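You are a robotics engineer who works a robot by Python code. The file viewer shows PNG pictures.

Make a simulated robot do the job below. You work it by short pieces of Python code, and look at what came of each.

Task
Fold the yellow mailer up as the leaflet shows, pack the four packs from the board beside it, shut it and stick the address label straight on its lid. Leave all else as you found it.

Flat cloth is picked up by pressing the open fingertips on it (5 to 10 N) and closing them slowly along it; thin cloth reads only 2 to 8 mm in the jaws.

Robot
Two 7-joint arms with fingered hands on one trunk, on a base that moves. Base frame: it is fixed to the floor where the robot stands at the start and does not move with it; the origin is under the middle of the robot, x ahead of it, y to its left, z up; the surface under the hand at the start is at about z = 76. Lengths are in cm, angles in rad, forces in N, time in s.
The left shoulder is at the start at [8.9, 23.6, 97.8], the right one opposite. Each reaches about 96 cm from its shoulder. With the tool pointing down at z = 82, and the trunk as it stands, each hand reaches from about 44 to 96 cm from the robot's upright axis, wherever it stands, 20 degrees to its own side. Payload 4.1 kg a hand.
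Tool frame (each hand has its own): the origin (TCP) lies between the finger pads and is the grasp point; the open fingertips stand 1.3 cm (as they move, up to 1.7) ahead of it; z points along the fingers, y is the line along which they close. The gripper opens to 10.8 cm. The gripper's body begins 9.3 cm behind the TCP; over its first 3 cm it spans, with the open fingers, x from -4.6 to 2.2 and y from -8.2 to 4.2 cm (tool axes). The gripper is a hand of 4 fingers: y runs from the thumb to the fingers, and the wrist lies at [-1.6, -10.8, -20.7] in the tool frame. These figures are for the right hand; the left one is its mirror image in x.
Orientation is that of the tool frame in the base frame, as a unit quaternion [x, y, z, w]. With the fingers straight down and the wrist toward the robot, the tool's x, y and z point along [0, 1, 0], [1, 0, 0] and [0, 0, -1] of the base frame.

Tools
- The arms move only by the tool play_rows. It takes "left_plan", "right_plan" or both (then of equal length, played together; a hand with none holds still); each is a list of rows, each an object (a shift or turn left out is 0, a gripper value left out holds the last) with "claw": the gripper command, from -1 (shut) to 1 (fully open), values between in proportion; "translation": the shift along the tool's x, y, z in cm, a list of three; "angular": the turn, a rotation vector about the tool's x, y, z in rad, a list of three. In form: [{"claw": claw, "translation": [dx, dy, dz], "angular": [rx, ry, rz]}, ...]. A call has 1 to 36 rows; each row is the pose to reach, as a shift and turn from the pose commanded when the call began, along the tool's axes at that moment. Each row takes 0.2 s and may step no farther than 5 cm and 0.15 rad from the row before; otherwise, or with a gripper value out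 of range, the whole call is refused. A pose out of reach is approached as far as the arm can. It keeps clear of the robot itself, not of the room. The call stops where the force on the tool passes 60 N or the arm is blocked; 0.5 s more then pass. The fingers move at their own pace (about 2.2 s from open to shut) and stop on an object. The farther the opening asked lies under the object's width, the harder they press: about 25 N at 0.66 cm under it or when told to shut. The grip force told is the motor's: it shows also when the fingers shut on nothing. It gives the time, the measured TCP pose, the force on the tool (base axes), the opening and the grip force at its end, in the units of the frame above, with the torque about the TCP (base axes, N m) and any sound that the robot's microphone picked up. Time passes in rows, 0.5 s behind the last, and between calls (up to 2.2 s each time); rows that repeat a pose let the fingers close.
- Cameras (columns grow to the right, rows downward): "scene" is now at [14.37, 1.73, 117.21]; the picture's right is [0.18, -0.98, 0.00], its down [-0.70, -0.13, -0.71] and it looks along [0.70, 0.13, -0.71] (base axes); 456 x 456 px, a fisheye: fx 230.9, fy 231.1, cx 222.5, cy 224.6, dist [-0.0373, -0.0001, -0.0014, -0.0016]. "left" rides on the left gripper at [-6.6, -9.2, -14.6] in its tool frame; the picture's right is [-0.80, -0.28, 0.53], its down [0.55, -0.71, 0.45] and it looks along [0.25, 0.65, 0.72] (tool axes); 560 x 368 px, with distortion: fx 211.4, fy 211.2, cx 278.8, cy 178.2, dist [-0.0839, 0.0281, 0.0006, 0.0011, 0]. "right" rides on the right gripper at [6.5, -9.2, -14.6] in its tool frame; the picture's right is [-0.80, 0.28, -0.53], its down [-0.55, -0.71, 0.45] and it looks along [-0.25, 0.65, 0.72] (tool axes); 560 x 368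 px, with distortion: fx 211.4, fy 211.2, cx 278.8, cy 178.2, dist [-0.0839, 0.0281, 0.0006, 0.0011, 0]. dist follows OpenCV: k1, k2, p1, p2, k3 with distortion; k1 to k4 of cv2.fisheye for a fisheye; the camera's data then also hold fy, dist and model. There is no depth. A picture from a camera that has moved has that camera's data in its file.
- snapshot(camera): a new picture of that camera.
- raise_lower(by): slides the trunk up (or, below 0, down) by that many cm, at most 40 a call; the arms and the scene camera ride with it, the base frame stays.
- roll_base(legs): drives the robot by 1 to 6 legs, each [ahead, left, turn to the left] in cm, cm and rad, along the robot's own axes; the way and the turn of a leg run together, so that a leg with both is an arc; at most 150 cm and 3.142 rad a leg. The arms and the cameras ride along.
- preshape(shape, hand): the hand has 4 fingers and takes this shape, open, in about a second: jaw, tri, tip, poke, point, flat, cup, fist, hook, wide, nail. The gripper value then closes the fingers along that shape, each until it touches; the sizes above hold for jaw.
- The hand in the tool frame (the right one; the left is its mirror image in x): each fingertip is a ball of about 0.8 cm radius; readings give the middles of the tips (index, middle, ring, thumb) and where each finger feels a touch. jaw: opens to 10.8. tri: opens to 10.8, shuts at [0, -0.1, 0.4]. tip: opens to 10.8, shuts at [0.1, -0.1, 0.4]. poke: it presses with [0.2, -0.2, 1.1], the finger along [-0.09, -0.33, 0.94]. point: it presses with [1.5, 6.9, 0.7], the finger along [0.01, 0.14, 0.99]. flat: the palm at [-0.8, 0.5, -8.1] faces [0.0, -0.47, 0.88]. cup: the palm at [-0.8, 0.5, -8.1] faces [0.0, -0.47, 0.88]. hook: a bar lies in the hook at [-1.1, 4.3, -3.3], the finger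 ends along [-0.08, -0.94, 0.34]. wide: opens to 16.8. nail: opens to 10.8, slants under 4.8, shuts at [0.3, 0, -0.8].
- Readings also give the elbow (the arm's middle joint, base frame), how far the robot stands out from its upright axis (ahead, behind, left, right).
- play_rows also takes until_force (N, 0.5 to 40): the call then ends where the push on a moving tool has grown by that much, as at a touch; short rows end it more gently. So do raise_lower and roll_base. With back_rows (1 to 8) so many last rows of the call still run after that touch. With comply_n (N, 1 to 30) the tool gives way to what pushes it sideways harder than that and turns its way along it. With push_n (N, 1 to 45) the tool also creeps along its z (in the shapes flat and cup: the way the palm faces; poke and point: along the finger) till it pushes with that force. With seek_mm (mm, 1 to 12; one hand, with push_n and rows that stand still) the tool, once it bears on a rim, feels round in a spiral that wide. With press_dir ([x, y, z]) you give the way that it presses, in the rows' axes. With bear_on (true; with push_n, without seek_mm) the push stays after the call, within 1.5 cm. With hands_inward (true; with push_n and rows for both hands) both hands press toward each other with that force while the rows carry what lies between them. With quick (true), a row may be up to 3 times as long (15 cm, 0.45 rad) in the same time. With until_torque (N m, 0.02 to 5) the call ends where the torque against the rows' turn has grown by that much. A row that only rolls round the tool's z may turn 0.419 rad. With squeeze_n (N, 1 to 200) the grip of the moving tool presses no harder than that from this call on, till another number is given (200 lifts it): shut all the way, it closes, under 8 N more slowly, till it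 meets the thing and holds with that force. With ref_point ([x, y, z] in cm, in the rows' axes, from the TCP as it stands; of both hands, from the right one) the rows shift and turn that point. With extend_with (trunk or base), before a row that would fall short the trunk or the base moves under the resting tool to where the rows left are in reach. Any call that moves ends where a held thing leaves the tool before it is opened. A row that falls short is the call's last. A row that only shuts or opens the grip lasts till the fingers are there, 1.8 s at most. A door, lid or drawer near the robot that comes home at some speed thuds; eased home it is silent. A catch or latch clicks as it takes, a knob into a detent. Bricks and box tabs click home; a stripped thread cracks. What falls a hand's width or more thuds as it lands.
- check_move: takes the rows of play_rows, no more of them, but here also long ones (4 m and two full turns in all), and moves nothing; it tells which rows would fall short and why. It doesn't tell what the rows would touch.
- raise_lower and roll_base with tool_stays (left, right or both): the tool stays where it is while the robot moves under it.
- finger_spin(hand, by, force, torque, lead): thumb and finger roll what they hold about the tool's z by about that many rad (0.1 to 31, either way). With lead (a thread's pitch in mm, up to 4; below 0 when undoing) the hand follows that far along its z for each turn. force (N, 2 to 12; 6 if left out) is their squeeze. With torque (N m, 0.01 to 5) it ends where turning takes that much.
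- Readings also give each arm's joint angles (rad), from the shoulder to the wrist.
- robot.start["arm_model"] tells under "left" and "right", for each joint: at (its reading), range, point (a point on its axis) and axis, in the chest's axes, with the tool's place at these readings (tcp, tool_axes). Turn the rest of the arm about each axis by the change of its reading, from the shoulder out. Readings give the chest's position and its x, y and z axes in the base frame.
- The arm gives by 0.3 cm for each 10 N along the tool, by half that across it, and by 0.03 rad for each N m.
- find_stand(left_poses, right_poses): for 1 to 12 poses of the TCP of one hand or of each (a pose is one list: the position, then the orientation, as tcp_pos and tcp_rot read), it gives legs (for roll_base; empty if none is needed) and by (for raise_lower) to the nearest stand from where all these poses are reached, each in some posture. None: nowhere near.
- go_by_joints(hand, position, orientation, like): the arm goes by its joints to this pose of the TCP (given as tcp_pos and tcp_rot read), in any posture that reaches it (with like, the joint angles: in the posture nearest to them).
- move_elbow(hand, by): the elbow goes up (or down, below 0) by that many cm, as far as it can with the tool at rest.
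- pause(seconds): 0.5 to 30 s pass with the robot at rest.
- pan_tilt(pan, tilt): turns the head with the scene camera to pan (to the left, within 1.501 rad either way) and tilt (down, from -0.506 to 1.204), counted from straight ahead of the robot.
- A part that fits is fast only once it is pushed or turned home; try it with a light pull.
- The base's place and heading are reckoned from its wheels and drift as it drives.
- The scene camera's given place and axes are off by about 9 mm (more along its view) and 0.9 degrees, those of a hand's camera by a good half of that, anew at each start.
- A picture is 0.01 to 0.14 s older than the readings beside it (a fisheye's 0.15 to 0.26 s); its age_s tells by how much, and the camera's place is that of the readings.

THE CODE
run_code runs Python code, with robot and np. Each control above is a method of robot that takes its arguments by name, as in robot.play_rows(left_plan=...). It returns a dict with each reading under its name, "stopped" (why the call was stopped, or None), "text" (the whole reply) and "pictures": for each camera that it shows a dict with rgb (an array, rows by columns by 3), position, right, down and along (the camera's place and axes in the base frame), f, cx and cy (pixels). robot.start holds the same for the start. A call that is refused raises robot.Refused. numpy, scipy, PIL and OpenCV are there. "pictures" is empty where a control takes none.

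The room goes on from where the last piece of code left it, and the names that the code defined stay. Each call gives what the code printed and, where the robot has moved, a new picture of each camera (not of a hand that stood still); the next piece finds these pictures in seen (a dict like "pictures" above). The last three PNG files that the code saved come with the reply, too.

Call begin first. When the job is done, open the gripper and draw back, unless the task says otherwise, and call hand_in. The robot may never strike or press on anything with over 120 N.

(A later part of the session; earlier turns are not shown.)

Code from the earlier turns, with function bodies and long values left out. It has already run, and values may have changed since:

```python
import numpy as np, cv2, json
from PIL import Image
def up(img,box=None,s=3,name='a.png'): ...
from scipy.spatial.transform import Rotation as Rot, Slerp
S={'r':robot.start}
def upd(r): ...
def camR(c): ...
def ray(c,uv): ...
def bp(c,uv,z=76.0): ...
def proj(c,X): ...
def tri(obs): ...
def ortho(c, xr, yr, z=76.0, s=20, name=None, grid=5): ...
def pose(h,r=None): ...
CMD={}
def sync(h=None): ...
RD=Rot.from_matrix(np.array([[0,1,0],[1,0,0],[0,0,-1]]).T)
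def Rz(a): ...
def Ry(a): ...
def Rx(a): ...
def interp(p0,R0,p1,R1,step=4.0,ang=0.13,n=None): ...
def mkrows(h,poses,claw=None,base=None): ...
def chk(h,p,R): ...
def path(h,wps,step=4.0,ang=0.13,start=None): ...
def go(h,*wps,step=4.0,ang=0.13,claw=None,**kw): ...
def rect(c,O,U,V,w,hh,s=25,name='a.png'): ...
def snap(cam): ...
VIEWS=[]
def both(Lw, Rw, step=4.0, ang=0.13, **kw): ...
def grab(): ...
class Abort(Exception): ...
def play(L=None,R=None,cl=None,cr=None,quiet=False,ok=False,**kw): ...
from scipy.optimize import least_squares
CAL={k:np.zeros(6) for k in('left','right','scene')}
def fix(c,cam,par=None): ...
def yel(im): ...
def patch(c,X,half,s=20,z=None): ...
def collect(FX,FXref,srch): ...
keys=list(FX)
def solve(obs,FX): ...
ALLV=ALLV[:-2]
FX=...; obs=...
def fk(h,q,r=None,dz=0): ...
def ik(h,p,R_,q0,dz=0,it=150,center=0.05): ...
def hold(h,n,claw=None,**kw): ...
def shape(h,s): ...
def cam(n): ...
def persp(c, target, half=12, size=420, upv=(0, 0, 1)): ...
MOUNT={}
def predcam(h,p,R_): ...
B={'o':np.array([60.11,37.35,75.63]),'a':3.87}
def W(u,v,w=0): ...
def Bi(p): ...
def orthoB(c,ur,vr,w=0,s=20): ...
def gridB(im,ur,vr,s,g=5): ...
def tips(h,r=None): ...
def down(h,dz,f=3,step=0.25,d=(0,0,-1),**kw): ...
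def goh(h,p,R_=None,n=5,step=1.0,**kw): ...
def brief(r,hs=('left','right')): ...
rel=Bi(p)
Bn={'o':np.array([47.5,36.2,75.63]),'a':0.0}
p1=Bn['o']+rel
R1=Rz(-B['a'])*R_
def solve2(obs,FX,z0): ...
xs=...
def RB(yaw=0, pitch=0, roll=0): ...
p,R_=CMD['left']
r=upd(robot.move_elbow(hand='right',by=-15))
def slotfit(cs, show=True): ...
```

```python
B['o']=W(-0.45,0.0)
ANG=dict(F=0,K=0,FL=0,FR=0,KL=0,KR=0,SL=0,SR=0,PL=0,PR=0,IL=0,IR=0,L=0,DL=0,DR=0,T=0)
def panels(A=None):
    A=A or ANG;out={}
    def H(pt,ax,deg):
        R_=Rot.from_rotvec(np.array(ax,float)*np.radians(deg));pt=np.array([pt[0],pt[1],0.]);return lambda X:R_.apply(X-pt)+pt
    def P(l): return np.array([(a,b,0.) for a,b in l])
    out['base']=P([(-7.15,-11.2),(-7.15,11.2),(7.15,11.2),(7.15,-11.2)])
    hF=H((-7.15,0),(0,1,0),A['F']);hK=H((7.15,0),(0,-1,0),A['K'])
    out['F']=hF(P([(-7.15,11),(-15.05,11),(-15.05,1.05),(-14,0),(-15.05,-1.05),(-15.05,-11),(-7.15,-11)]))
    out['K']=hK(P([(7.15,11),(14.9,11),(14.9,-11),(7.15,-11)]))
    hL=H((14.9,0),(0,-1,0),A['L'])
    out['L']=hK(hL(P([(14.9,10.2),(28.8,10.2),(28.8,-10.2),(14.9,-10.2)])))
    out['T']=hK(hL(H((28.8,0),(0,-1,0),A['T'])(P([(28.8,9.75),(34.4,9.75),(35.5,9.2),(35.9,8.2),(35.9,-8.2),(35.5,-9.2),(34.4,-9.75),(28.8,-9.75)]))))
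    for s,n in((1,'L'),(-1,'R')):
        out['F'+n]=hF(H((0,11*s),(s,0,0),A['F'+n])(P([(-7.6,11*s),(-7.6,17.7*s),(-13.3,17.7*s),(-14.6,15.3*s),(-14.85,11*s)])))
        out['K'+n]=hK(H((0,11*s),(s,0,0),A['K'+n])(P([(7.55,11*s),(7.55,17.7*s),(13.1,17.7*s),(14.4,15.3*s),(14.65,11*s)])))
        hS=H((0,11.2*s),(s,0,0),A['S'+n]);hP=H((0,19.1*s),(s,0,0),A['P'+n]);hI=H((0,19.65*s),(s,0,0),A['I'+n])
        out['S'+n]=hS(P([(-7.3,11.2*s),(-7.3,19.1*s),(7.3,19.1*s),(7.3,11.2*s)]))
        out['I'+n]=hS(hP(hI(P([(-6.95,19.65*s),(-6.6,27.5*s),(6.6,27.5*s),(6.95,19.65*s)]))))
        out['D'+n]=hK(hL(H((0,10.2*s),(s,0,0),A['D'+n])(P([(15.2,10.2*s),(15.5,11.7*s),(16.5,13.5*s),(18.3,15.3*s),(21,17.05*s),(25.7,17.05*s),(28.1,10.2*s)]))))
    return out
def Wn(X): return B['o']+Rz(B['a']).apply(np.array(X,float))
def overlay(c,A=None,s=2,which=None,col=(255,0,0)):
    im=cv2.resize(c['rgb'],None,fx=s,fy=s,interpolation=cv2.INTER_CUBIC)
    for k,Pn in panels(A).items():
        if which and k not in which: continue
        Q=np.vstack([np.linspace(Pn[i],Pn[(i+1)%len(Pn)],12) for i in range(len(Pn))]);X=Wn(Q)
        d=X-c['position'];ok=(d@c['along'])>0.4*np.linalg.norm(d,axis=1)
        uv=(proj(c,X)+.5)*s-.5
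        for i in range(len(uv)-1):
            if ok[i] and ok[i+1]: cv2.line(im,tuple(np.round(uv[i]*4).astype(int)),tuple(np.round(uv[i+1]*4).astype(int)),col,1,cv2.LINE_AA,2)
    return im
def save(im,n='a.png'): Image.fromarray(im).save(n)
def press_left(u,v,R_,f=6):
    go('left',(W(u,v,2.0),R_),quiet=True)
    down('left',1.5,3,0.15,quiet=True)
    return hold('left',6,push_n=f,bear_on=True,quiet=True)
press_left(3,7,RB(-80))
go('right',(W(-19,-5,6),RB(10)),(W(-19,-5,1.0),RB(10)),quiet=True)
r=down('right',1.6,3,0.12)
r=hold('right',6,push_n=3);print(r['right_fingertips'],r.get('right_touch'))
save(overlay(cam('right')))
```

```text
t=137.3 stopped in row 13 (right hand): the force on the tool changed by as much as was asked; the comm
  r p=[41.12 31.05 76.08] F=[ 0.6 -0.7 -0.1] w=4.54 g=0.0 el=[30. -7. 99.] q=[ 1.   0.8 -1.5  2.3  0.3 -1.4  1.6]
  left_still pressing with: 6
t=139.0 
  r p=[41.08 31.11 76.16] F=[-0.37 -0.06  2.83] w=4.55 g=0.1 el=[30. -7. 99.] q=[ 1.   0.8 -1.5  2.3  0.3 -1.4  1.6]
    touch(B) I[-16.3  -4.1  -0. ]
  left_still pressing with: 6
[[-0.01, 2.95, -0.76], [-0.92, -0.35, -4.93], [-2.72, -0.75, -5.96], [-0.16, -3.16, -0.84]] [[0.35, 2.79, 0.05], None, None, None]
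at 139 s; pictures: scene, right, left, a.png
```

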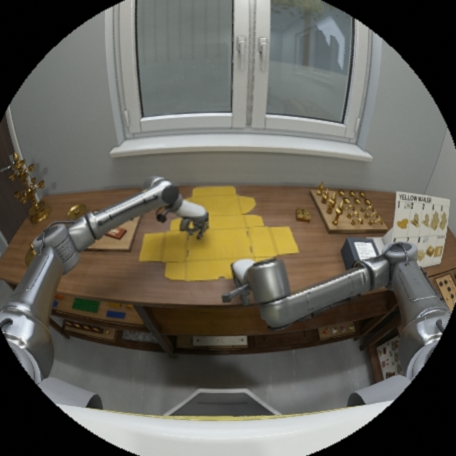

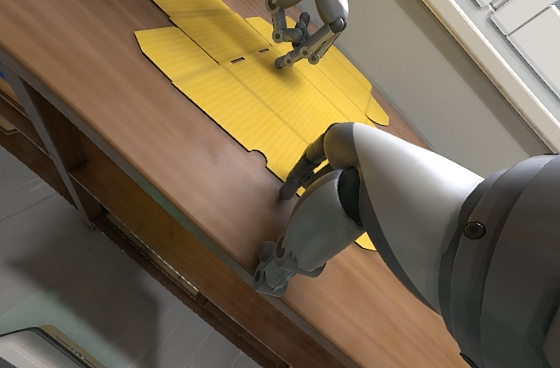

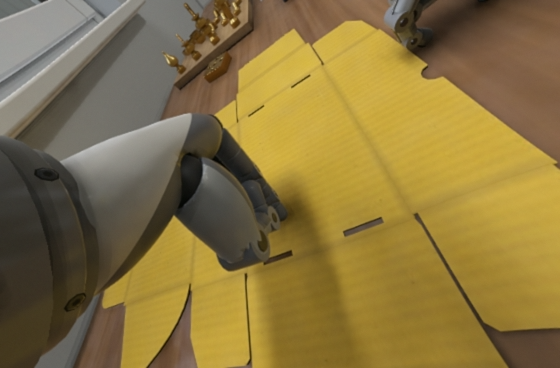

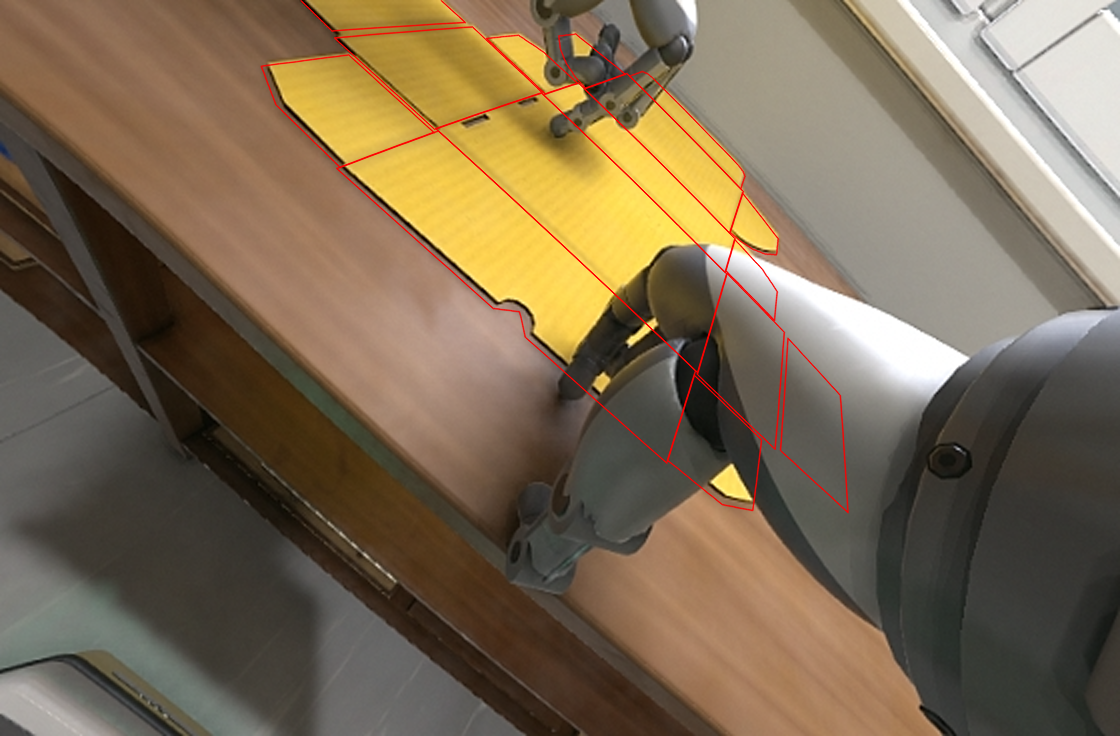

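```python
def at(pt,R_,off): return np.array(pt)-R_.apply(off)   # TCP so that tool point off lies at pt
TH=np.array([-0.15,-2.8,0.0])
Rr=RB(0,6)
go('right',(W(-19,-5,1.2),RB(10)),(at(W(-16.8,-5,1.0),Rr,TH),Rr),step=1.5,quiet=True)
r=down('right',1.6,2.5,0.12)
r=hold('right',6,push_n=2);print(r['right_fingertips'],r.get('right_touch'))
save(persp(cam('left'),W(-14,-5,2),6,700))
```

```text
t=143.1 stopped in row 10 (right hand): the force on the tool changed by as much as was asked; the comm
  r p=[45.92 31.69 76.36] F=[ 0.7 -0.3  0.9] w=4.73 g=0.1 el=[30. -5. 98.] q=[ 1.   0.7 -1.5  2.2  0.2 -1.5  1.7]
  left_still pressing with: 6
t=144.8 
  r p=[45.89 31.64 76.31] F=[-0.41 -0.45  1.93] w=4.66 g=0.0 el=[30. -5. 98.] q=[ 1.   0.7 -1.5  2.2  0.2 -1.5  1.7]
    touch(B) T[-16.9  -4.5  -0.3]
  left_still pressing with: 6
[[-0.01, 3.03, -0.77], [-0.92, -0.35, -4.93], [-2.72, -0.75, -5.96], [-0.16, -3.1, -0.85]] [None, None, None, [0.26, -2.79, 0.14]]
at 145 s; pictures: scene, right, a.png
```

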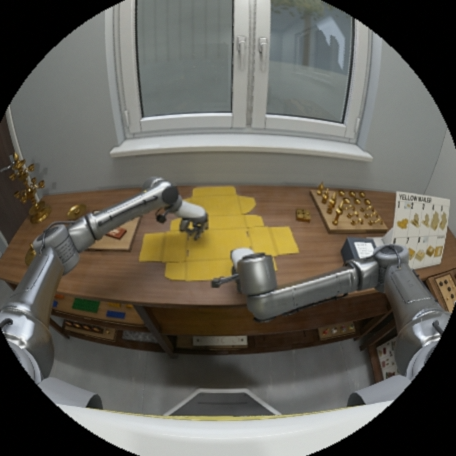

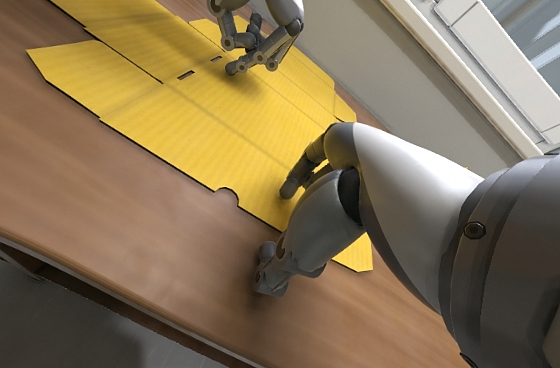

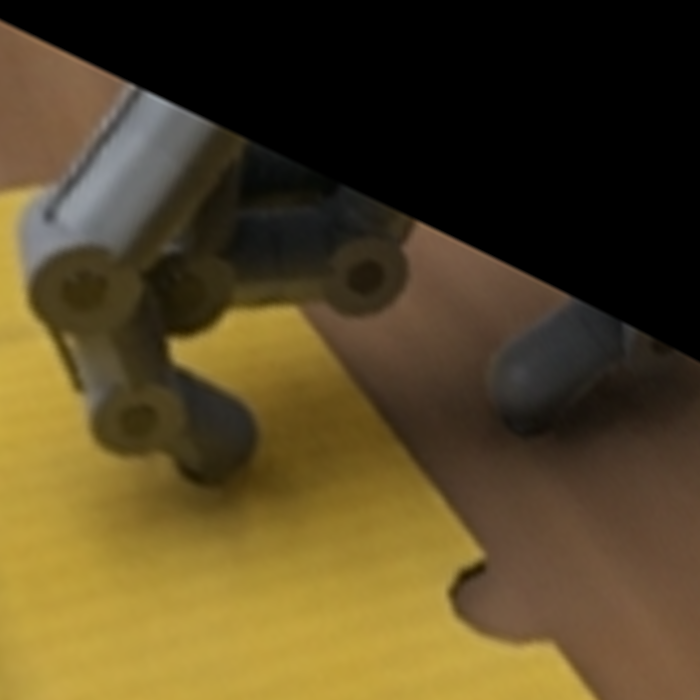

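```python
def tB(h,r=None):
    r=r or S['r'];p,R_=pose(h,r)
    return ' '.join('%s%s'%(n,np.array(t)) for n,t in zip('IMRT',r.get(h+'_touch',[None]*4)) if t is not None)
def FB(h,r=None):
    r=r or S['r'];return Rz(B['a']).inv().apply(r.get(h+'_mean force',r[h+'_force']))
def dB(u,v,w): return Rz(B['a']).apply([u,v,w])
for i in range(9):
    p,R_=CMD['right']
    r=goh('right',p+dB(0.3,0,0),R_,n=3,step=0.15,push_n=2,quiet=True)
    p,R_=pose('right');print(Bi(p+R_.apply(TH)),FB('right'),tB('right'),r['right_width'],FB('left'))
    if FB('right')[0]<-3.5: break
save(persp(cam('left'),W(-14,-5,1),5,600))
```

```text
[-16.52  -4.94  -0.23] [-0.42  0.09  1.44]  4.69 [-0.37 -0.76  6.05]
[-16.3   -4.95  -0.15] [-0.85  0.14  2.08] T[ 0.39 -2.83  0.12] 4.69 [ 0.17 -1.27  5.26]
[-16.03  -4.97  -0.18] [-0.39  0.18  1.75] T[ 0.3  -2.75  0.13] 4.68 [-0.54 -0.94  6.03]
[-15.69  -4.89  -0.16] [-0.42  0.3   2.11] T[ 0.32 -2.78  0.15] 4.73 [-0.95  0.03  6.05]
[-15.49  -5.08  -0.08] [-0.37 -0.44  1.64] T[ 0.34 -2.79  0.14] 4.69 [-0.02 -0.84  5.31]
[-15.16  -4.98  -0.07] [-0.97 -0.31  2.97] T[ 0.34 -2.75  0.09] 4.72 [ 0.04 -0.57  5.84]
[-14.68  -4.99  -0.09] [-0.31 -0.4   1.16] T[ 0.08 -2.69 -0.01] 4.62 [ 0.4  -0.73  5.67]
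[-14.47  -4.83  -0.02] [-2.58  0.3   3.15] T[-0.11 -2.85 -0.02] 4.73 [ 0.03 -0.69  5.81]
[-14.2  -5.    0. ] [-3.88 -1.27  0.95] T[-0.58 -2.61 -0.1 ] 4.72 [1.59 0.07 5.69]
at 157 s; pictures: scene, right, a.png
```

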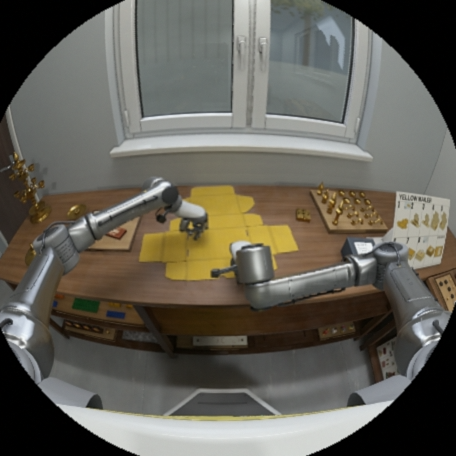

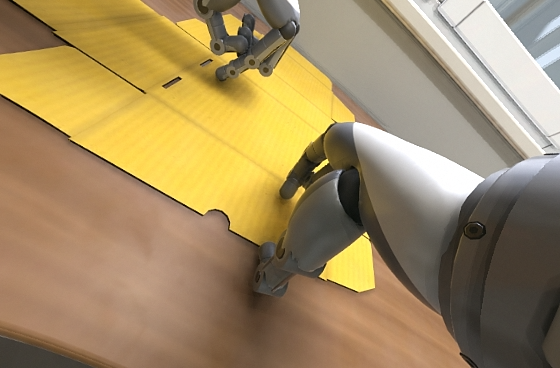

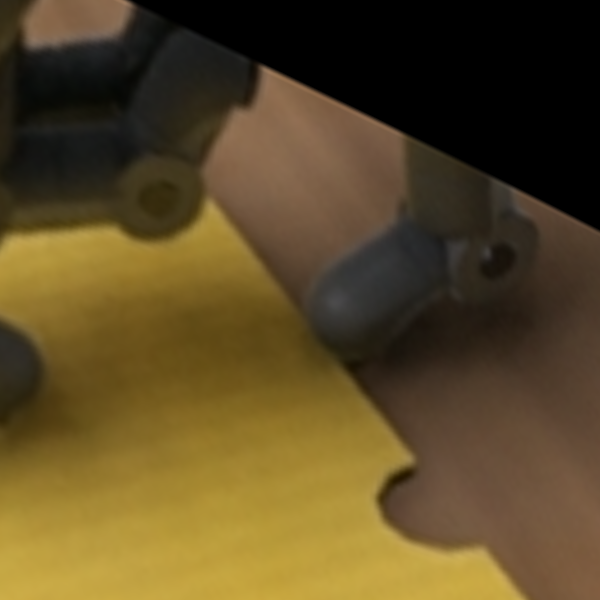

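```python
p,R_=CMD['right'];t0=Bi(p+R_.apply(TH));print(t0)
def arcF(a,rad=7.9): return np.array([rad*(1-np.cos(np.radians(a))),0,rad*np.sin(np.radians(a))])
Q=[]
for a in np.arange(1.5,15.1,1.5):
    Rq=RB(0,6+a*1.0);Q.append((at(Wn(t0+arcF(a)+[0.1,0,0]),Rq,TH),Rq))
r=play(R=Q+[Q[-1]]*3);print(tB('right'),FB('left'))
save(persp(cam('left'),W(-13,-5,2),7,600))
```

```text
[-14.2  -5.    0. ]
t=160.0 
  r p=[48.77 31.96 79.25] F=[ 0.29 -0.29 -0.04] w=4.63 g=0.0 el=[30. -5. 97.] q=[ 1.   0.7 -1.5  2.1 -0.1 -1.6  1.8]
  left_still pressing with: 6
 [ 1.55 -0.23  6.4 ]
at 160 s; pictures: scene, right, a.png
```

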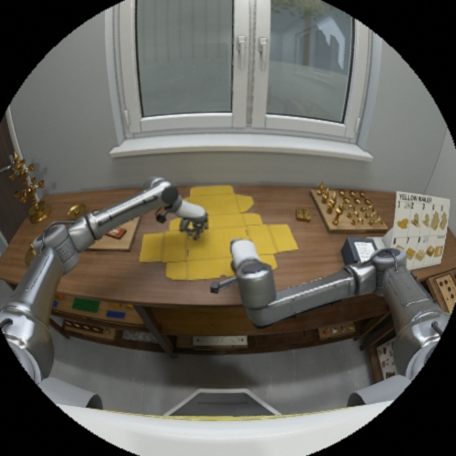

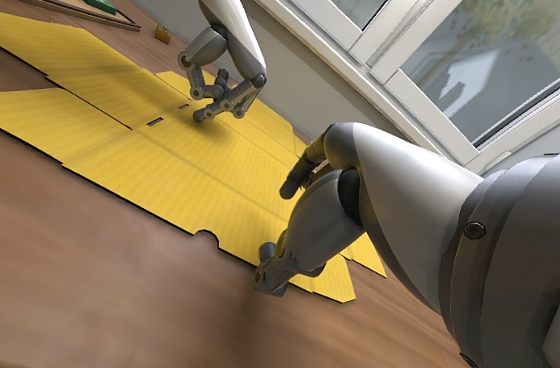

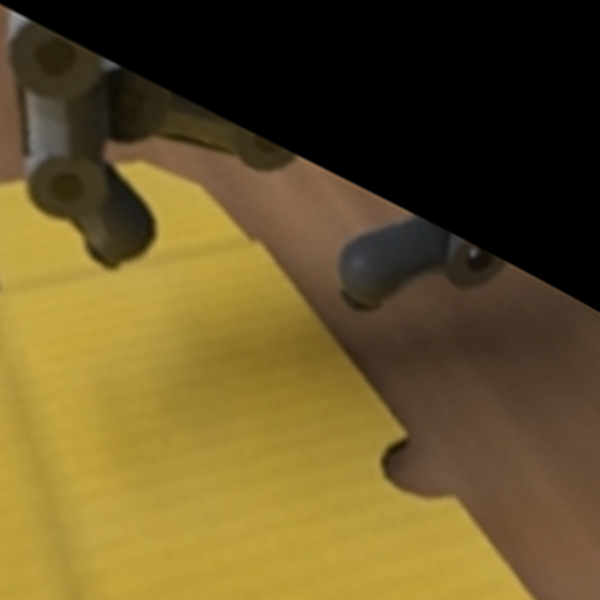

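```python
def lift(h,dz=5,**kw):
    p,R_=CMD[h];return go(h,(p+[0,0,dz],),quiet=True,**kw)
sync('left');lift('left',6);lift('right',4)
both([(W(3,18,9),RB(-40))],[(W(3,-18,9),RB(40))],quiet=True)
shape('right','poke')
def relocate(cs,apply=True):
    a,b=slotfit(cs)
    ca,cb=a.mean(0),b.mean(0);A_=a-ca;B_=b-cb
    th=np.arctan2((A_[:,0]*B_[:,1]-A_[:,1]*B_[:,0]).sum(),(A_*B_).sum())
    Rm=np.array([[np.cos(th),-np.sin(th)],[np.sin(th),np.cos(th)]]);t=cb-Rm@ca
    print('shift',t,'turn',np.degrees(th),'res',np.abs(a@Rm.T+t-b).max())
    if apply: B['o']=W(t[0],t[1]);B['a']+=np.degrees(th)
    print(B)
relocate([cam('left'),cam('right')])
save(np.hstack([overlay(cam('left'),s=1),overlay(cam('right'),s=1)]))
c=cam('scene');print(bp(c,[(222,303),(120,298),(330,298)],76))
```

```text
(3.78, 10.68) -0.08 0.23 0.82
(-3.78, 10.68) 0.12 -0.17 0.87
(3.78, -10.68) 0.67 0.73 0.71
(3.78, -10.68) 0.88 0.07 0.82
(-3.78, -10.68) 0.92 -0.23 0.87
shift [0.42 0.09] turn 2.3803357524184494 res 0.4670327264372709
{'o': array([60.06, 37.43, 76.15]), 'a': np.float64(6.250335752418449)}
[[37.25 36.09 76.  ]
 [37.09 67.57 76.  ]
 [36.66  2.54 76.  ]]
at 166 s; pictures: scene, right, left, a.png
```

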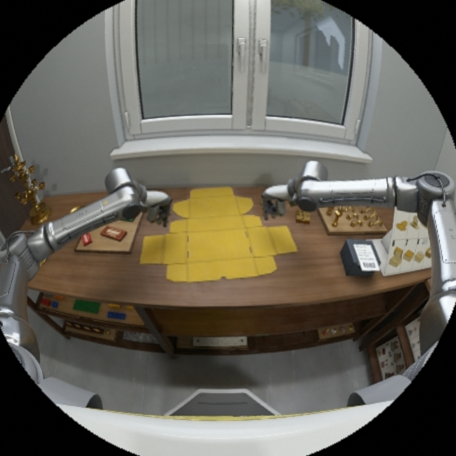

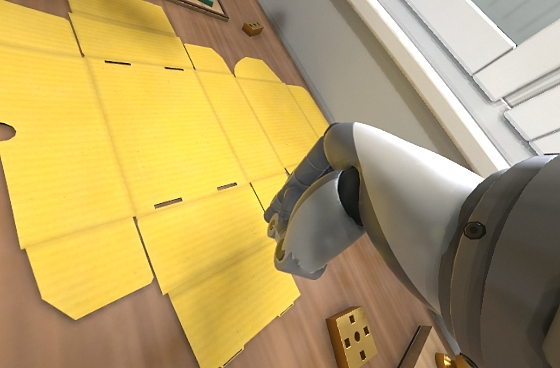

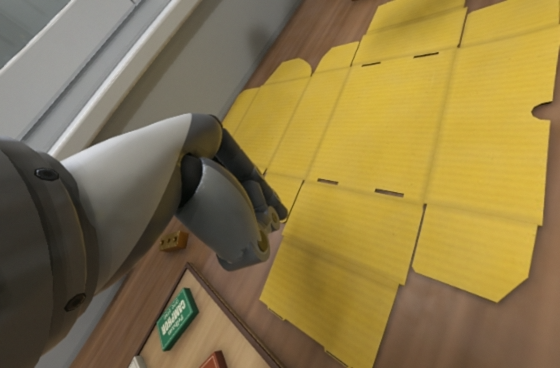

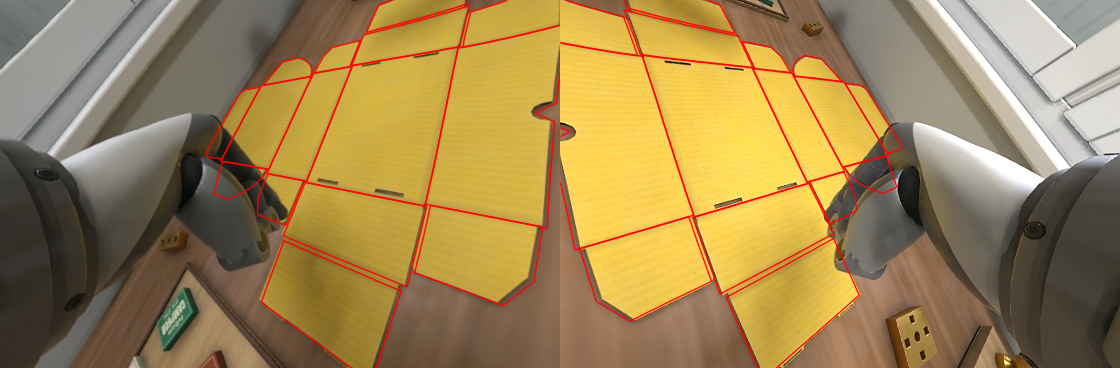

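```python
ur=(-18,18);vr=(-30,30)
save(np.vstack([gridB(orthoB(cam(h),ur,vr,s=16)[0],ur,vr,16) for h in('left','right')]))
```

```text
at 166 s; pictures: a.png
```

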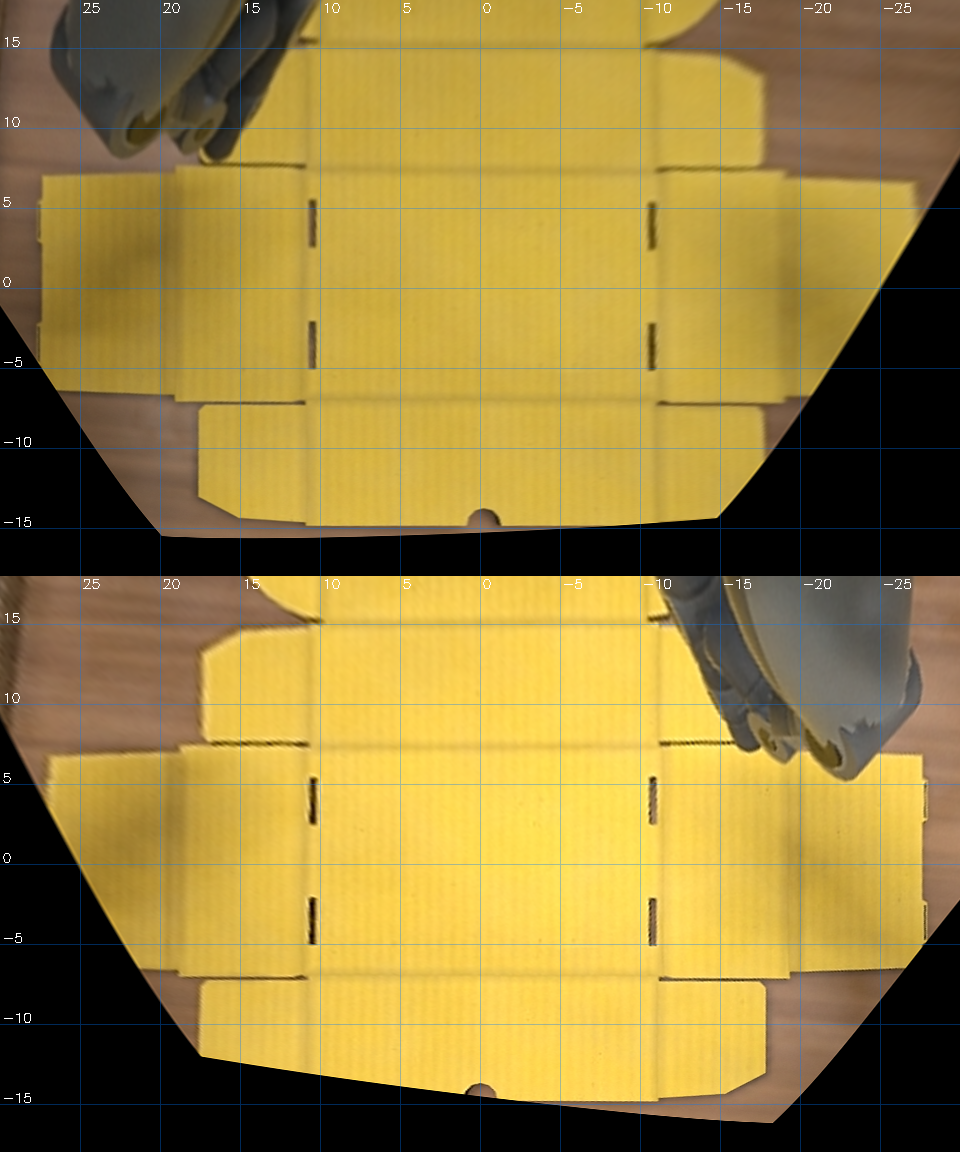

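```python
B['o']=W(0.2,-0.08)
PK={'right':np.array([0.23,0.4,0.35]),'left':np.array([-0.23,0.4,0.35])}
Rl,Rr=RB(-30),RB(30)
both([(at(W(9,23,5),Rl,PK['left']),Rl),(at(W(9,23,1.6),Rl,PK['left']),Rl)],[(at(W(9,-23,5),Rr,PK['right']),Rr),(at(W(9,-23,1.6),Rr,PK['right']),Rr)],quiet=True)
down('left',1.5,2.5,0.15);down('right',1.5,2.5,0.15)
zl=CMD['left'][0][2];zr=CMD['right'][0][2]
def Wx(Bx,u,v,w=0): return Bx['o']+Rz(Bx['a']).apply([u,v,w])
L=[];R=[]
for f in np.linspace(0,1,30)[1:]:
    Bx={'o':B['o']*(1-f)+np.array([47.3,36.5,76.15])*f,'a':B['a']*(1-f)}
    uu=9-1.7*min(1,f*6)
    a=at(Wx(Bx,uu,23),Rl,PK['left']);a[2]=zl;b=at(Wx(Bx,uu,-23),Rr,PK['right']);b[2]=zr
    L.append((a,Rl));R.append((b,Rr))
r=play(L=L,R=R,push_n=1.5,press_dir=[0,0,1])
```

```text
!! left off by 0.75 cm 0.003 rad
t=169.5 stopped in row 6 (left hand): the force on the tool changed by as much as was asked; the comman
  l p=[66.24 61.58 77.19] F=[-0.7 -0.2  1.2] w=0.00 g=0.0 el=[ 27.  84. 101.] q=[ 0.9  0.9 -1.   1.5  0.9 -0.9  0.5]
    touch(B) I[ 8.6 22.8 -0.2]
t=171.9 stopped in row 10 (right hand): the force on the tool changed by as much as was asked; the comm
  r p=[71.47 15.29 77.13] F=[-0.2  0.4 -0.2] w=0.01 g=0.0 el=[ 34.  -5. 112.] q=[ 1.3  0.8 -1.7  1.3  1.5 -0.5  0.2]
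t=178.2 
  l p=[54.27 59.91 77.3 ] F=[0.4 0.1 1.3] w=0.00 g=0.0 el=[19. 89. 99.] q=[ 0.6  1.  -0.9  2.   0.7 -1.   0.7]
    touch(B) I[-3.6 22.7  0. ]
  r p=[54.46 13.03 77.27] F=[1.1 0.7 1.5] w=0.01 g=0.1 el=[ 24. -17. 111.] q=[ 1.1  1.2 -1.6  1.9  0.8 -0.5  0.8]
    touch(B) I[ -8.5 -23.2   0.1]
at 178 s; pictures: scene, right, left
```

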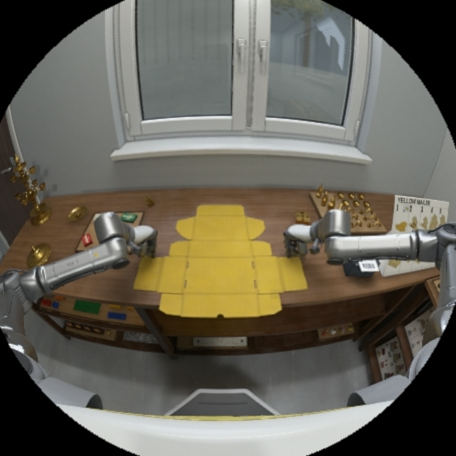

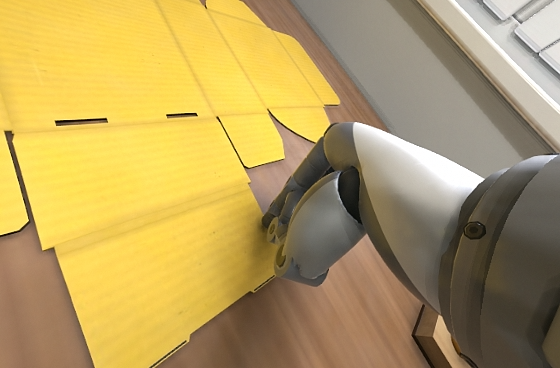

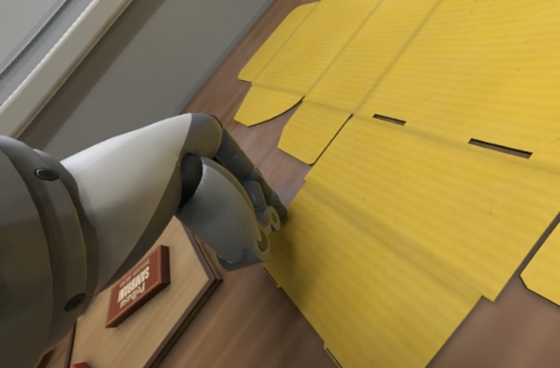

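```python
from scipy.spatial import cKDTree
from skimage import measure as _m
```

```text
Traceback (most recent call last):
  File "code30", line 3, in <module>
    from skimage import measure as _m
ModuleNotFoundError: No module named 'skimage'
at 178 s; pictures: none, as the robot has not moved
```

```python
from scipy.spatial import cKDTree
def contour(c):
    im=c['rgb'];s=3
    big=cv2.resize(im,None,fx=s,fy=s,interpolation=cv2.INTER_LINEAR).astype(np.float32)
    R_,G,Bl=big[...,0],big[...,1],big[...,2]
    m=((G-Bl)/(G+Bl+10)>0.27)&(G>0.70*R_)&(R_>G)&(R_>60)
    m=cv2.morphologyEx(m.astype(np.uint8),cv2.MORPH_OPEN,np.ones((5,5),np.uint8))
    cs,_=cv2.findContours(m,cv2.RETR_EXTERNAL,cv2.CHAIN_APPROX_NONE)
    out=[]
    for k in cs:
        if cv2.contourArea(k)>2500: out.append(k[::5,0,:])
    if not out: return np.zeros((0,2))
    p=np.vstack(out).astype(float);p=(p+.5)/s-.5
    H,Wd=im.shape[:2]
    return p[(p[:,0]>3)&(p[:,0]<Wd-4)&(p[:,1]>3)&(p[:,1]<H-4)]
def model_pts(A,Bx,which=None):
    Q=[]
    for k,Pn in panels(A).items():
        if which and k not in which: continue
        for i in range(len(Pn)):
            a,b=Pn[i],Pn[(i+1)%len(Pn)];n=max(2,int(np.linalg.norm(a-b)/1.5)+2)
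            l=np.linspace(a,b,n);Q.append(np.stack([l[:-1],l[1:]],1))
    Q=np.vstack(Q)
    return Bx['o']+Rz(Bx['a']).apply(Q.reshape(-1,3))
def segdist(p,c,X):
    d=X-c['position'];ok=((d@c['along'])>0.35*np.linalg.norm(d,axis=1)).reshape(-1,2).all(1)
    uv=proj(c,X).reshape(-1,2,2)[ok];a=uv[:,0];e=uv[:,1]-a
    t=np.clip(((p[:,None]-a)*e).sum(2)/np.maximum((e*e).sum(1),1e-9),0,1)
    return np.sqrt((((a+t[...,None]*e)-p[:,None])**2).sum(2)).min(1)
def fit(cs,free=(),pose_=True,apply=True,scales=(8,3,1.2),z=False):
    cp=[contour(c) for c in cs];cp=[p[::max(1,len(p)//250)] for p in cp]
    x=np.r_[0,0,0,0,[ANG[k] for k in free]].astype(float);x0=x.copy()
    def unpack(x):
        A=dict(ANG);A.update(dict(zip(free,x[4:])))
        return A,{'o':B['o']+[x[0],x[1],x[3]],'a':B['a']+x[2]}
    def res(x):
        A,Bx=unpack(x);X=model_pts(A,Bx)
        return np.r_[np.concatenate([segdist(p,c,X) for p,c in zip(cp,cs)]),x[:3]*(0.1 if pose_ else 100),x[3]*(0.1 if z else 100),(x[4:]-x0[4:])*0.01]
    for sc in scales:
        s=least_squares(res,x,loss='cauchy',f_scale=sc,x_scale=np.r_[1,1,2,1,[8]*len(free)],diff_step=None,max_nfev=25);x=s.x
    A,Bx=unpack(x);print('fit',Bx['o'],round(Bx['a'],2),{k:round(A[k],1) for k in free},'inl',round((abs(s.fun)<1.5).mean(),2))
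    if apply: ANG.update(A);B.update(Bx)
def look(which=('left','right'),s=1,name='a.png',cs=None):
    ims=[overlay(c,s=s) for c in (cs or [cam(h) for h in which])]
    hh=max(i.shape[0] for i in ims);save(np.hstack([np.pad(i,((0,hh-i.shape[0]),(0,0),(0,0))) for i in ims]),name)
B['o']=np.array([47.3,36.5,76.15]);B['a']=0.0
both([(W(7.5,23,3),Rl),(W(5,20,12),Rl)],[(W(7.5,-23,3),Rr),(W(5,-20,12),Rr)],quiet=True)
cs=[cam('left'),cam('right')]
fit(cs[:1],apply=False);fit(cs[1:],apply=False);fit([cam('scene')],apply=False);fit(cs)
look()
```

```text
fit [47.28 36.67 76.15] -0.09 {} inl 0.84
fit [47.48 36.55 76.15] -0.03 {} inl 0.92
fit [47.44 36.75 76.15] -0.17 {} inl 0.99
fit [47.39 36.62 76.15] 0.15 {} inl 0.83
at 180 s; pictures: scene, right, left, a.png
```

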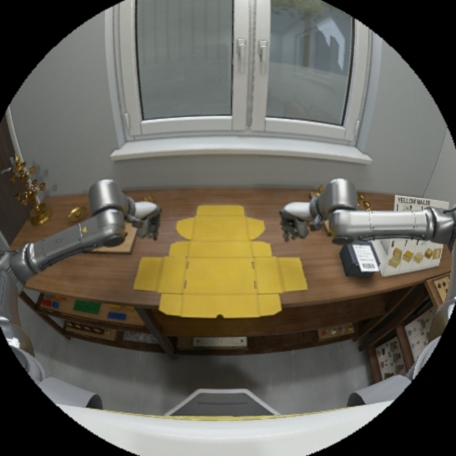

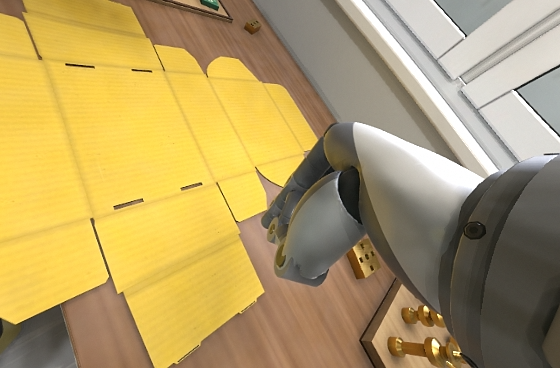

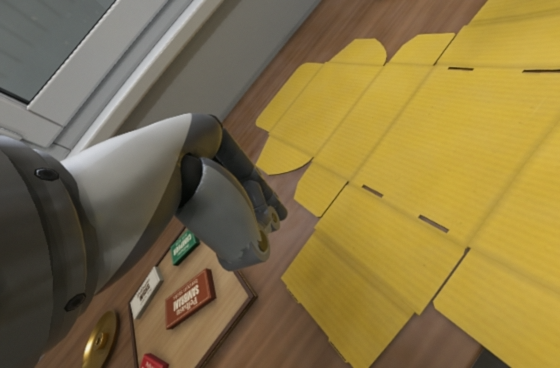

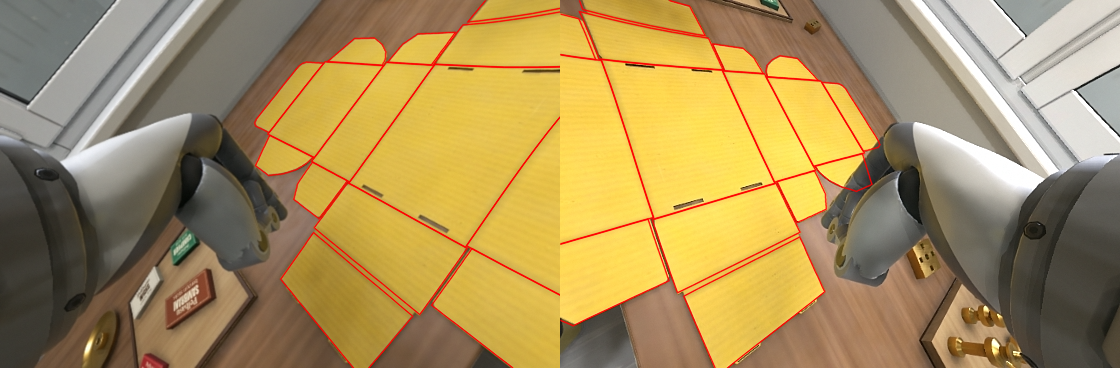

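```python
B['a']=0.0
THC={'right':np.array([-0.16,-3.1,-0.85]),'left':np.array([0.16,-3.1,-0.85])}
IXC={'right':np.array([0,3.03,-0.77]),'left':np.array([0,3.03,-0.77])}
go('left',(W(3,7,6),RB(-80)),quiet=True)
press_left(3,7,RB(-80))
shape('right','nail');hold('right',3,-0.15,quiet=True)
Rr=RB(10,32)
wps=[(at(W(-14,-12,8),RB(25,15),THC['right']),RB(25,15)),(at(W(-17.5,-4,4),Rr,THC['right']),Rr),(at(W(-17.5,-4,-1.4),Rr,THC['right']),Rr)]
print(robot.check_move(right_plan=mkrows('right',path('right',wps,12,.3)))['text'])
go('right',*wps[:2],quiet=True);go('right',wps[2],step=1.5)
save(persp(cam('left'),W(-14,-4,1),7,500))
```

```text
every row is in reach
right fingertips at the last pose, as now bent (base frame): [[35.0, 33.6, 77.6], [30.0, 31.8, 79.4], [29.5, 29.9, 80.0], [29.8, 32.5, 74.4]]
t=192.4 
  r p=[35.61 27.06 83.26] F=[-0.3 -0.3 -0.4] w=4.67 g=0.0 el=[ 30. -11. 111.] q=[ 1.3  0.9 -2.1  2.5 -0.3 -1.4  2. ]
  left_still pressing with: 6
  right hand out of reach, approached as far as the arm can: row 6 (row 6: joint 3, 4 at its end (1 is at the shoulder); short by 0.9 cm and 0.052 rad)
Traceback (most recent call last):
  File "code32", line 11, in <module>
    go('right',*wps[:2],quiet=True);go('right',wps[2],step=1.5)
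    ~~^^^^^^^^^^^^^^^^^^^^^^^^^^^^^
  File "code5", line 36, in go
    return play(L=Q,cl=claw,**kw) if h=='left' else play(R=Q,cr=claw,**kw)
                                                    ~~~~^^^^^^^^^^^^^^^^^^
  File "code10", line 35, in play
    if bad and not ok: raise Abort('stopped/short')
                       ^^^^^^^^^^^^^^^^^^^^^^^^^^^^
Abort: stopped/short
at 192 s; pictures: scene, right, left
```

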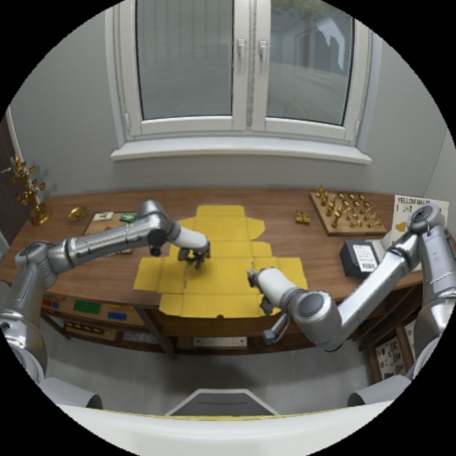

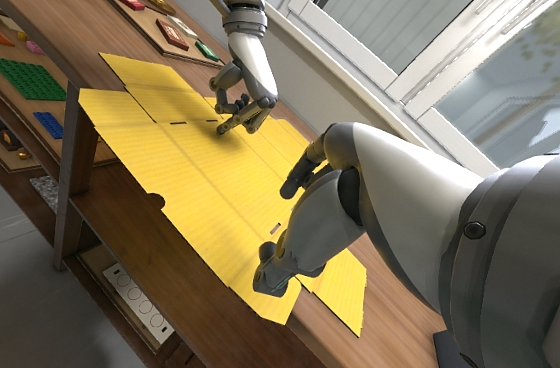

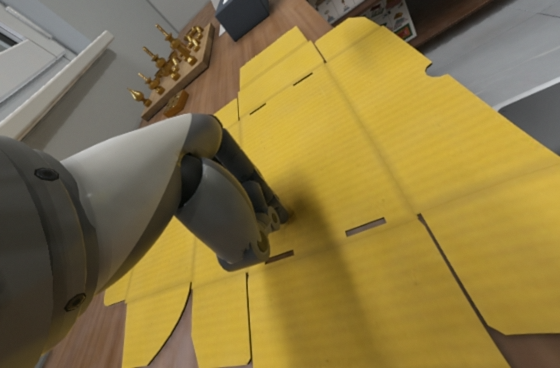

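```python
sync();lift('left',5)
r=upd(robot.roll_base(legs=[[-12,0,0]],tool_stays='both'));sync();print(r['robot x, y, heading'])
r=upd(robot.move_elbow(hand='right',by=-12));sync();brief(r)
fit([cam('left'),cam('right'),cam('scene')])
press_left(3,7,RB(-75))
Rr=RB(10,32)
wps=[(at(W(-17.5,-4,4),Rr,THC['right']),Rr),(at(W(-17.5,-4,-1.4),Rr,THC['right']),Rr)]
go('right',wps[0],quiet=True);go('right',wps[1],step=1.5)
save(persp(cam('left'),W(-14,-4,1),7,500))
```

```text
[-8.83, 36.29, 0.003]
t=194.2 
  l p=[50.29 43.99 82.23] F=[ 0.2  0.  -0.5] w=0.00 g=0.0 el=[ 29.  82. 104.] q=[ 1.   0.9 -1.   1.9  1.4 -1.  -0.2]
  r p=[35.56 27.1  83.28] F=[-0.8 -0.3 -0.3] w=4.67 g=0.0 el=[ 30. -11. 111.] q=[ 1.3  0.9 -2.1  2.5 -0.3 -1.4  2. ]
  right hand out of reach, approached as far as the arm can: row 1
fit [47.52 36.87 76.35] -0.03 {} inl 0.65
t=202.0 
  r p=[33.   33.66 75.93] F=[-0.2  0.9  0.3] w=4.67 g=0.0 el=[22. -4. 88.] q=[ 0.7  0.6 -1.8  2.2 -0.7 -1.7  1.7]
  left_still pressing with: 6
at 202 s; pictures: scene, right, left, a.png
```

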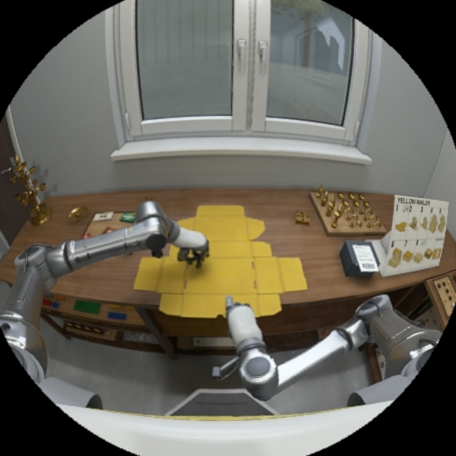

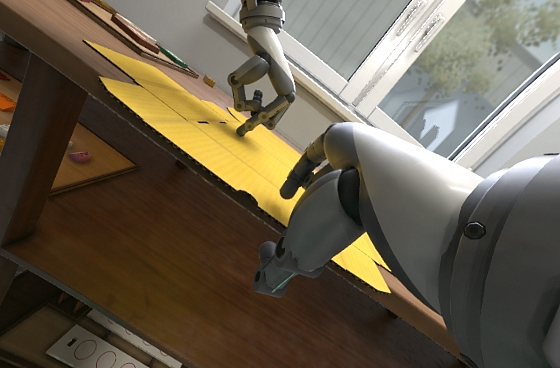

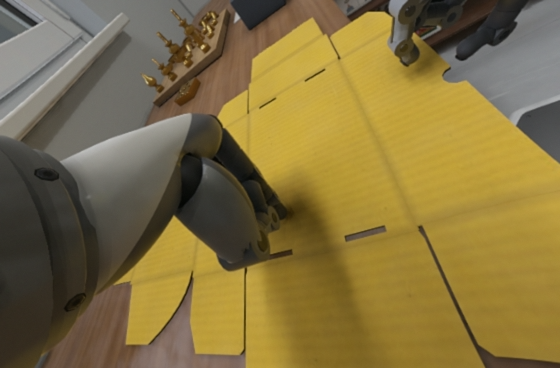

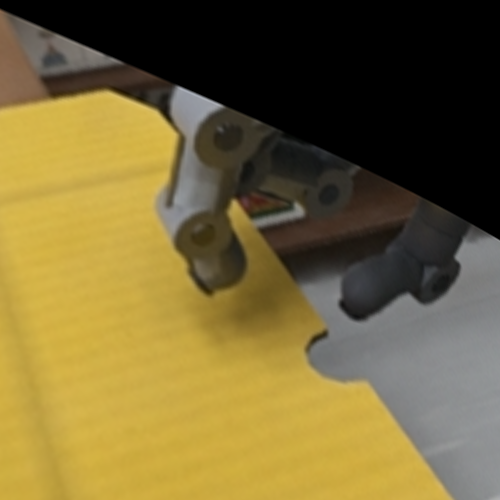

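```python
B['o']=np.array([47.42,36.7,76.15])
def fit(cs,free=(),pose_=True,apply=True,scales=(8,3,1.2),z=False):
    cp=[contour(c) for c in cs];cp=[p[::max(1,len(p)//250)] for p in cp]
    x=np.r_[0,0,0,0,[ANG[k] for k in free]].astype(float);x0=x.copy()
    def unpack(x):
        A=dict(ANG);A.update(dict(zip(free,x[4:])))
        k=1.0 if pose_ else 0.0
        return A,{'o':B['o']+[x[0]*k,x[1]*k,x[3]*(1.0 if z else 0)],'a':B['a']+x[2]*k}
    def res(x):
        A,Bx=unpack(x);X=model_pts(A,Bx)
        return np.r_[np.concatenate([segdist(p,c,X) for p,c in zip(cp,cs)]),x[:4]*0.1,(x[4:]-x0[4:])*0.01]
    for sc in scales:
        s=least_squares(res,x,loss='cauchy',f_scale=sc,x_scale=np.r_[1,1,2,1,[8]*len(free)],max_nfev=25);x=s.x
    A,Bx=unpack(x);print('fit',Bx['o'],round(Bx['a'],2),{k:round(float(A[k]),1) for k in free},'inl',round((abs(s.fun)<1.5).mean(),2))
    if apply: ANG.update(A);B.update(Bx)
sync();lift('left',4)
r=upd(robot.roll_base(legs=[[-10,0,0]],tool_stays='both'));sync();print(r['robot x, y, heading']);brief(r)
fit([cam('left'),cam('scene')])
press_left(3,7,RB(-75))
```

```text
[-18.66, 36.12, 0.004]
t=205.9 
  l p=[50.41 44.16 81.18] F=[ 0.3 -0.3 -0.4] w=0.00 g=0.0 el=[ 22.  77. 104.] q=[ 1.1  0.7 -1.   1.6  1.5 -1.  -0.4]
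  r p=[33.07 33.77 75.8 ] F=[0.7 0.5 0.3] w=4.67 g=0.1 el=[15. -5. 92.] q=[ 0.8  0.6 -1.7  2.1 -0.5 -1.5  1.8]
fit [47.54 36.7  76.15] -0.19 {} inl 0.69
at 210 s; pictures: scene, left
```

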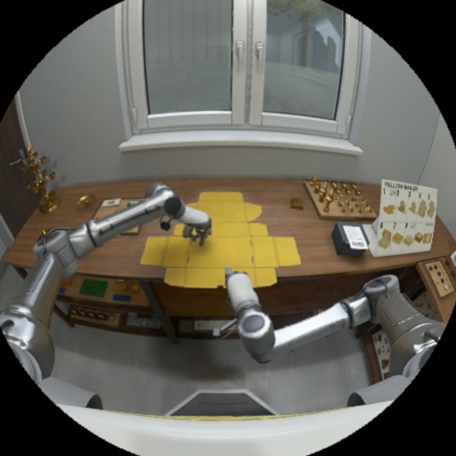

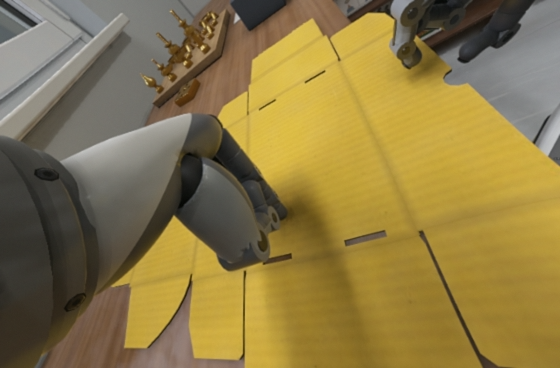

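```python
def wallF(a,rho=6.7,off=0.95,v=-4):
    a=np.radians(a);return W(-7.15-rho*np.cos(a)-off*np.sin(a),v,rho*np.sin(a)-off*np.cos(a))
def RF(a): return RB(10,np.interp(a,[0,20,90,140],[32,32,8,0]))
def arcFront(a0,a1,da=4):
    n=int(np.ceil(abs(a1-a0)/da));return [(at(wallF(a),RF(a),THC['right']),RF(a)) for a in np.linspace(a0,a1,n+1)[1:]]
go('right',(at(W(-13.85,-4,-1.35),Rr,THC['right']),Rr),step=0.6)
Q=arcFront(-3,20,3);r=play(R=Q+[Q[-1]]*5);print(tB('right'))
Q=arcFront(20,45,3);r=play(R=Q+[Q[-1]]*5);print(tB('right'),FB('left'))
```

```text
t=212.0 
  r p=[36.63 33.46 75.91] F=[-0.6 -1.3  0. ] w=4.67 g=0.0 el=[17. -5. 94.] q=[ 0.8  0.6 -1.7  2.  -0.5 -1.4  1.8]
  left_still pressing with: 6
t=214.7 
  r p=[36.53 33.31 78.54] F=[ 0.18 -0.08 -2.67] w=4.75 g=0.0 el=[17. -5. 95.] q=[ 0.8  0.7 -1.6  2.1 -0.4 -1.5  1.8]
    touch(B) T[-13.9  -4.1   2.2]
  left_still pressing with: 6
T[-0.19 -2.64 -1.43]
t=218.0 
  r p=[37.99 33.47 80.66] F=[-1.99 -2.02 -2.98] w=4.79 g=0.2 el=[19. -5. 97.] q=[ 0.9  0.7 -1.5  2.1 -0.2 -1.5  1.7]
    touch(B) T[-12.2  -4.    4.7]
  left_still pressing with: 6
T[-0.25 -2.47 -1.27] [1.7  3.82 9.07]
at 218 s; pictures: scene, right, left
```

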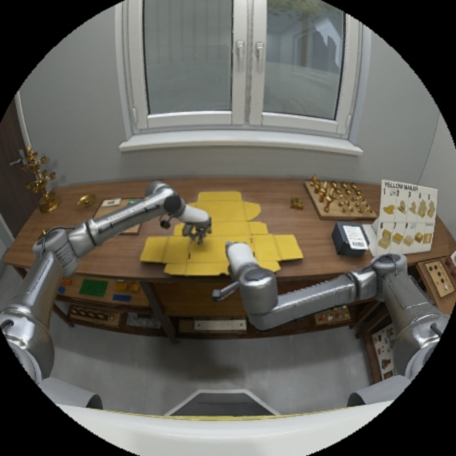

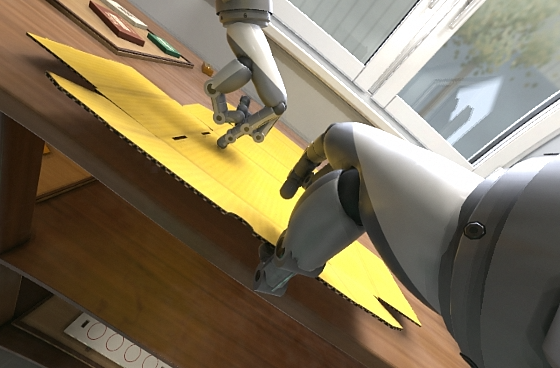

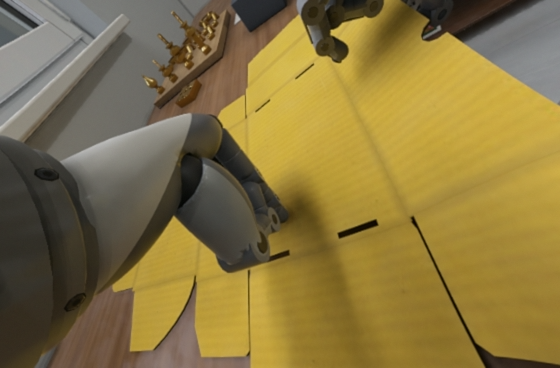

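```python
Q=arcFront(45,-3,4);r=play(R=Q+[Q[-1]]*3)
sync('left');lift('left',3)
fit([cam('left'),cam('scene'),cam('right')],free=('F','K'))
look()
```

```text
t=221.2 
  r p=[36.54 33.32 75.99] F=[-0.22  0.08  0.  ] w=4.66 g=0.0 el=[16. -5. 93.] q=[ 0.8  0.6 -1.6  2.  -0.5 -1.4  1.8]
  left_still pressing with: 6
fit [48.25 36.17 76.15] 2.57 {'F': 5.3, 'K': 0.3} inl 0.65
at 222 s; pictures: scene, right, left, a.png
```

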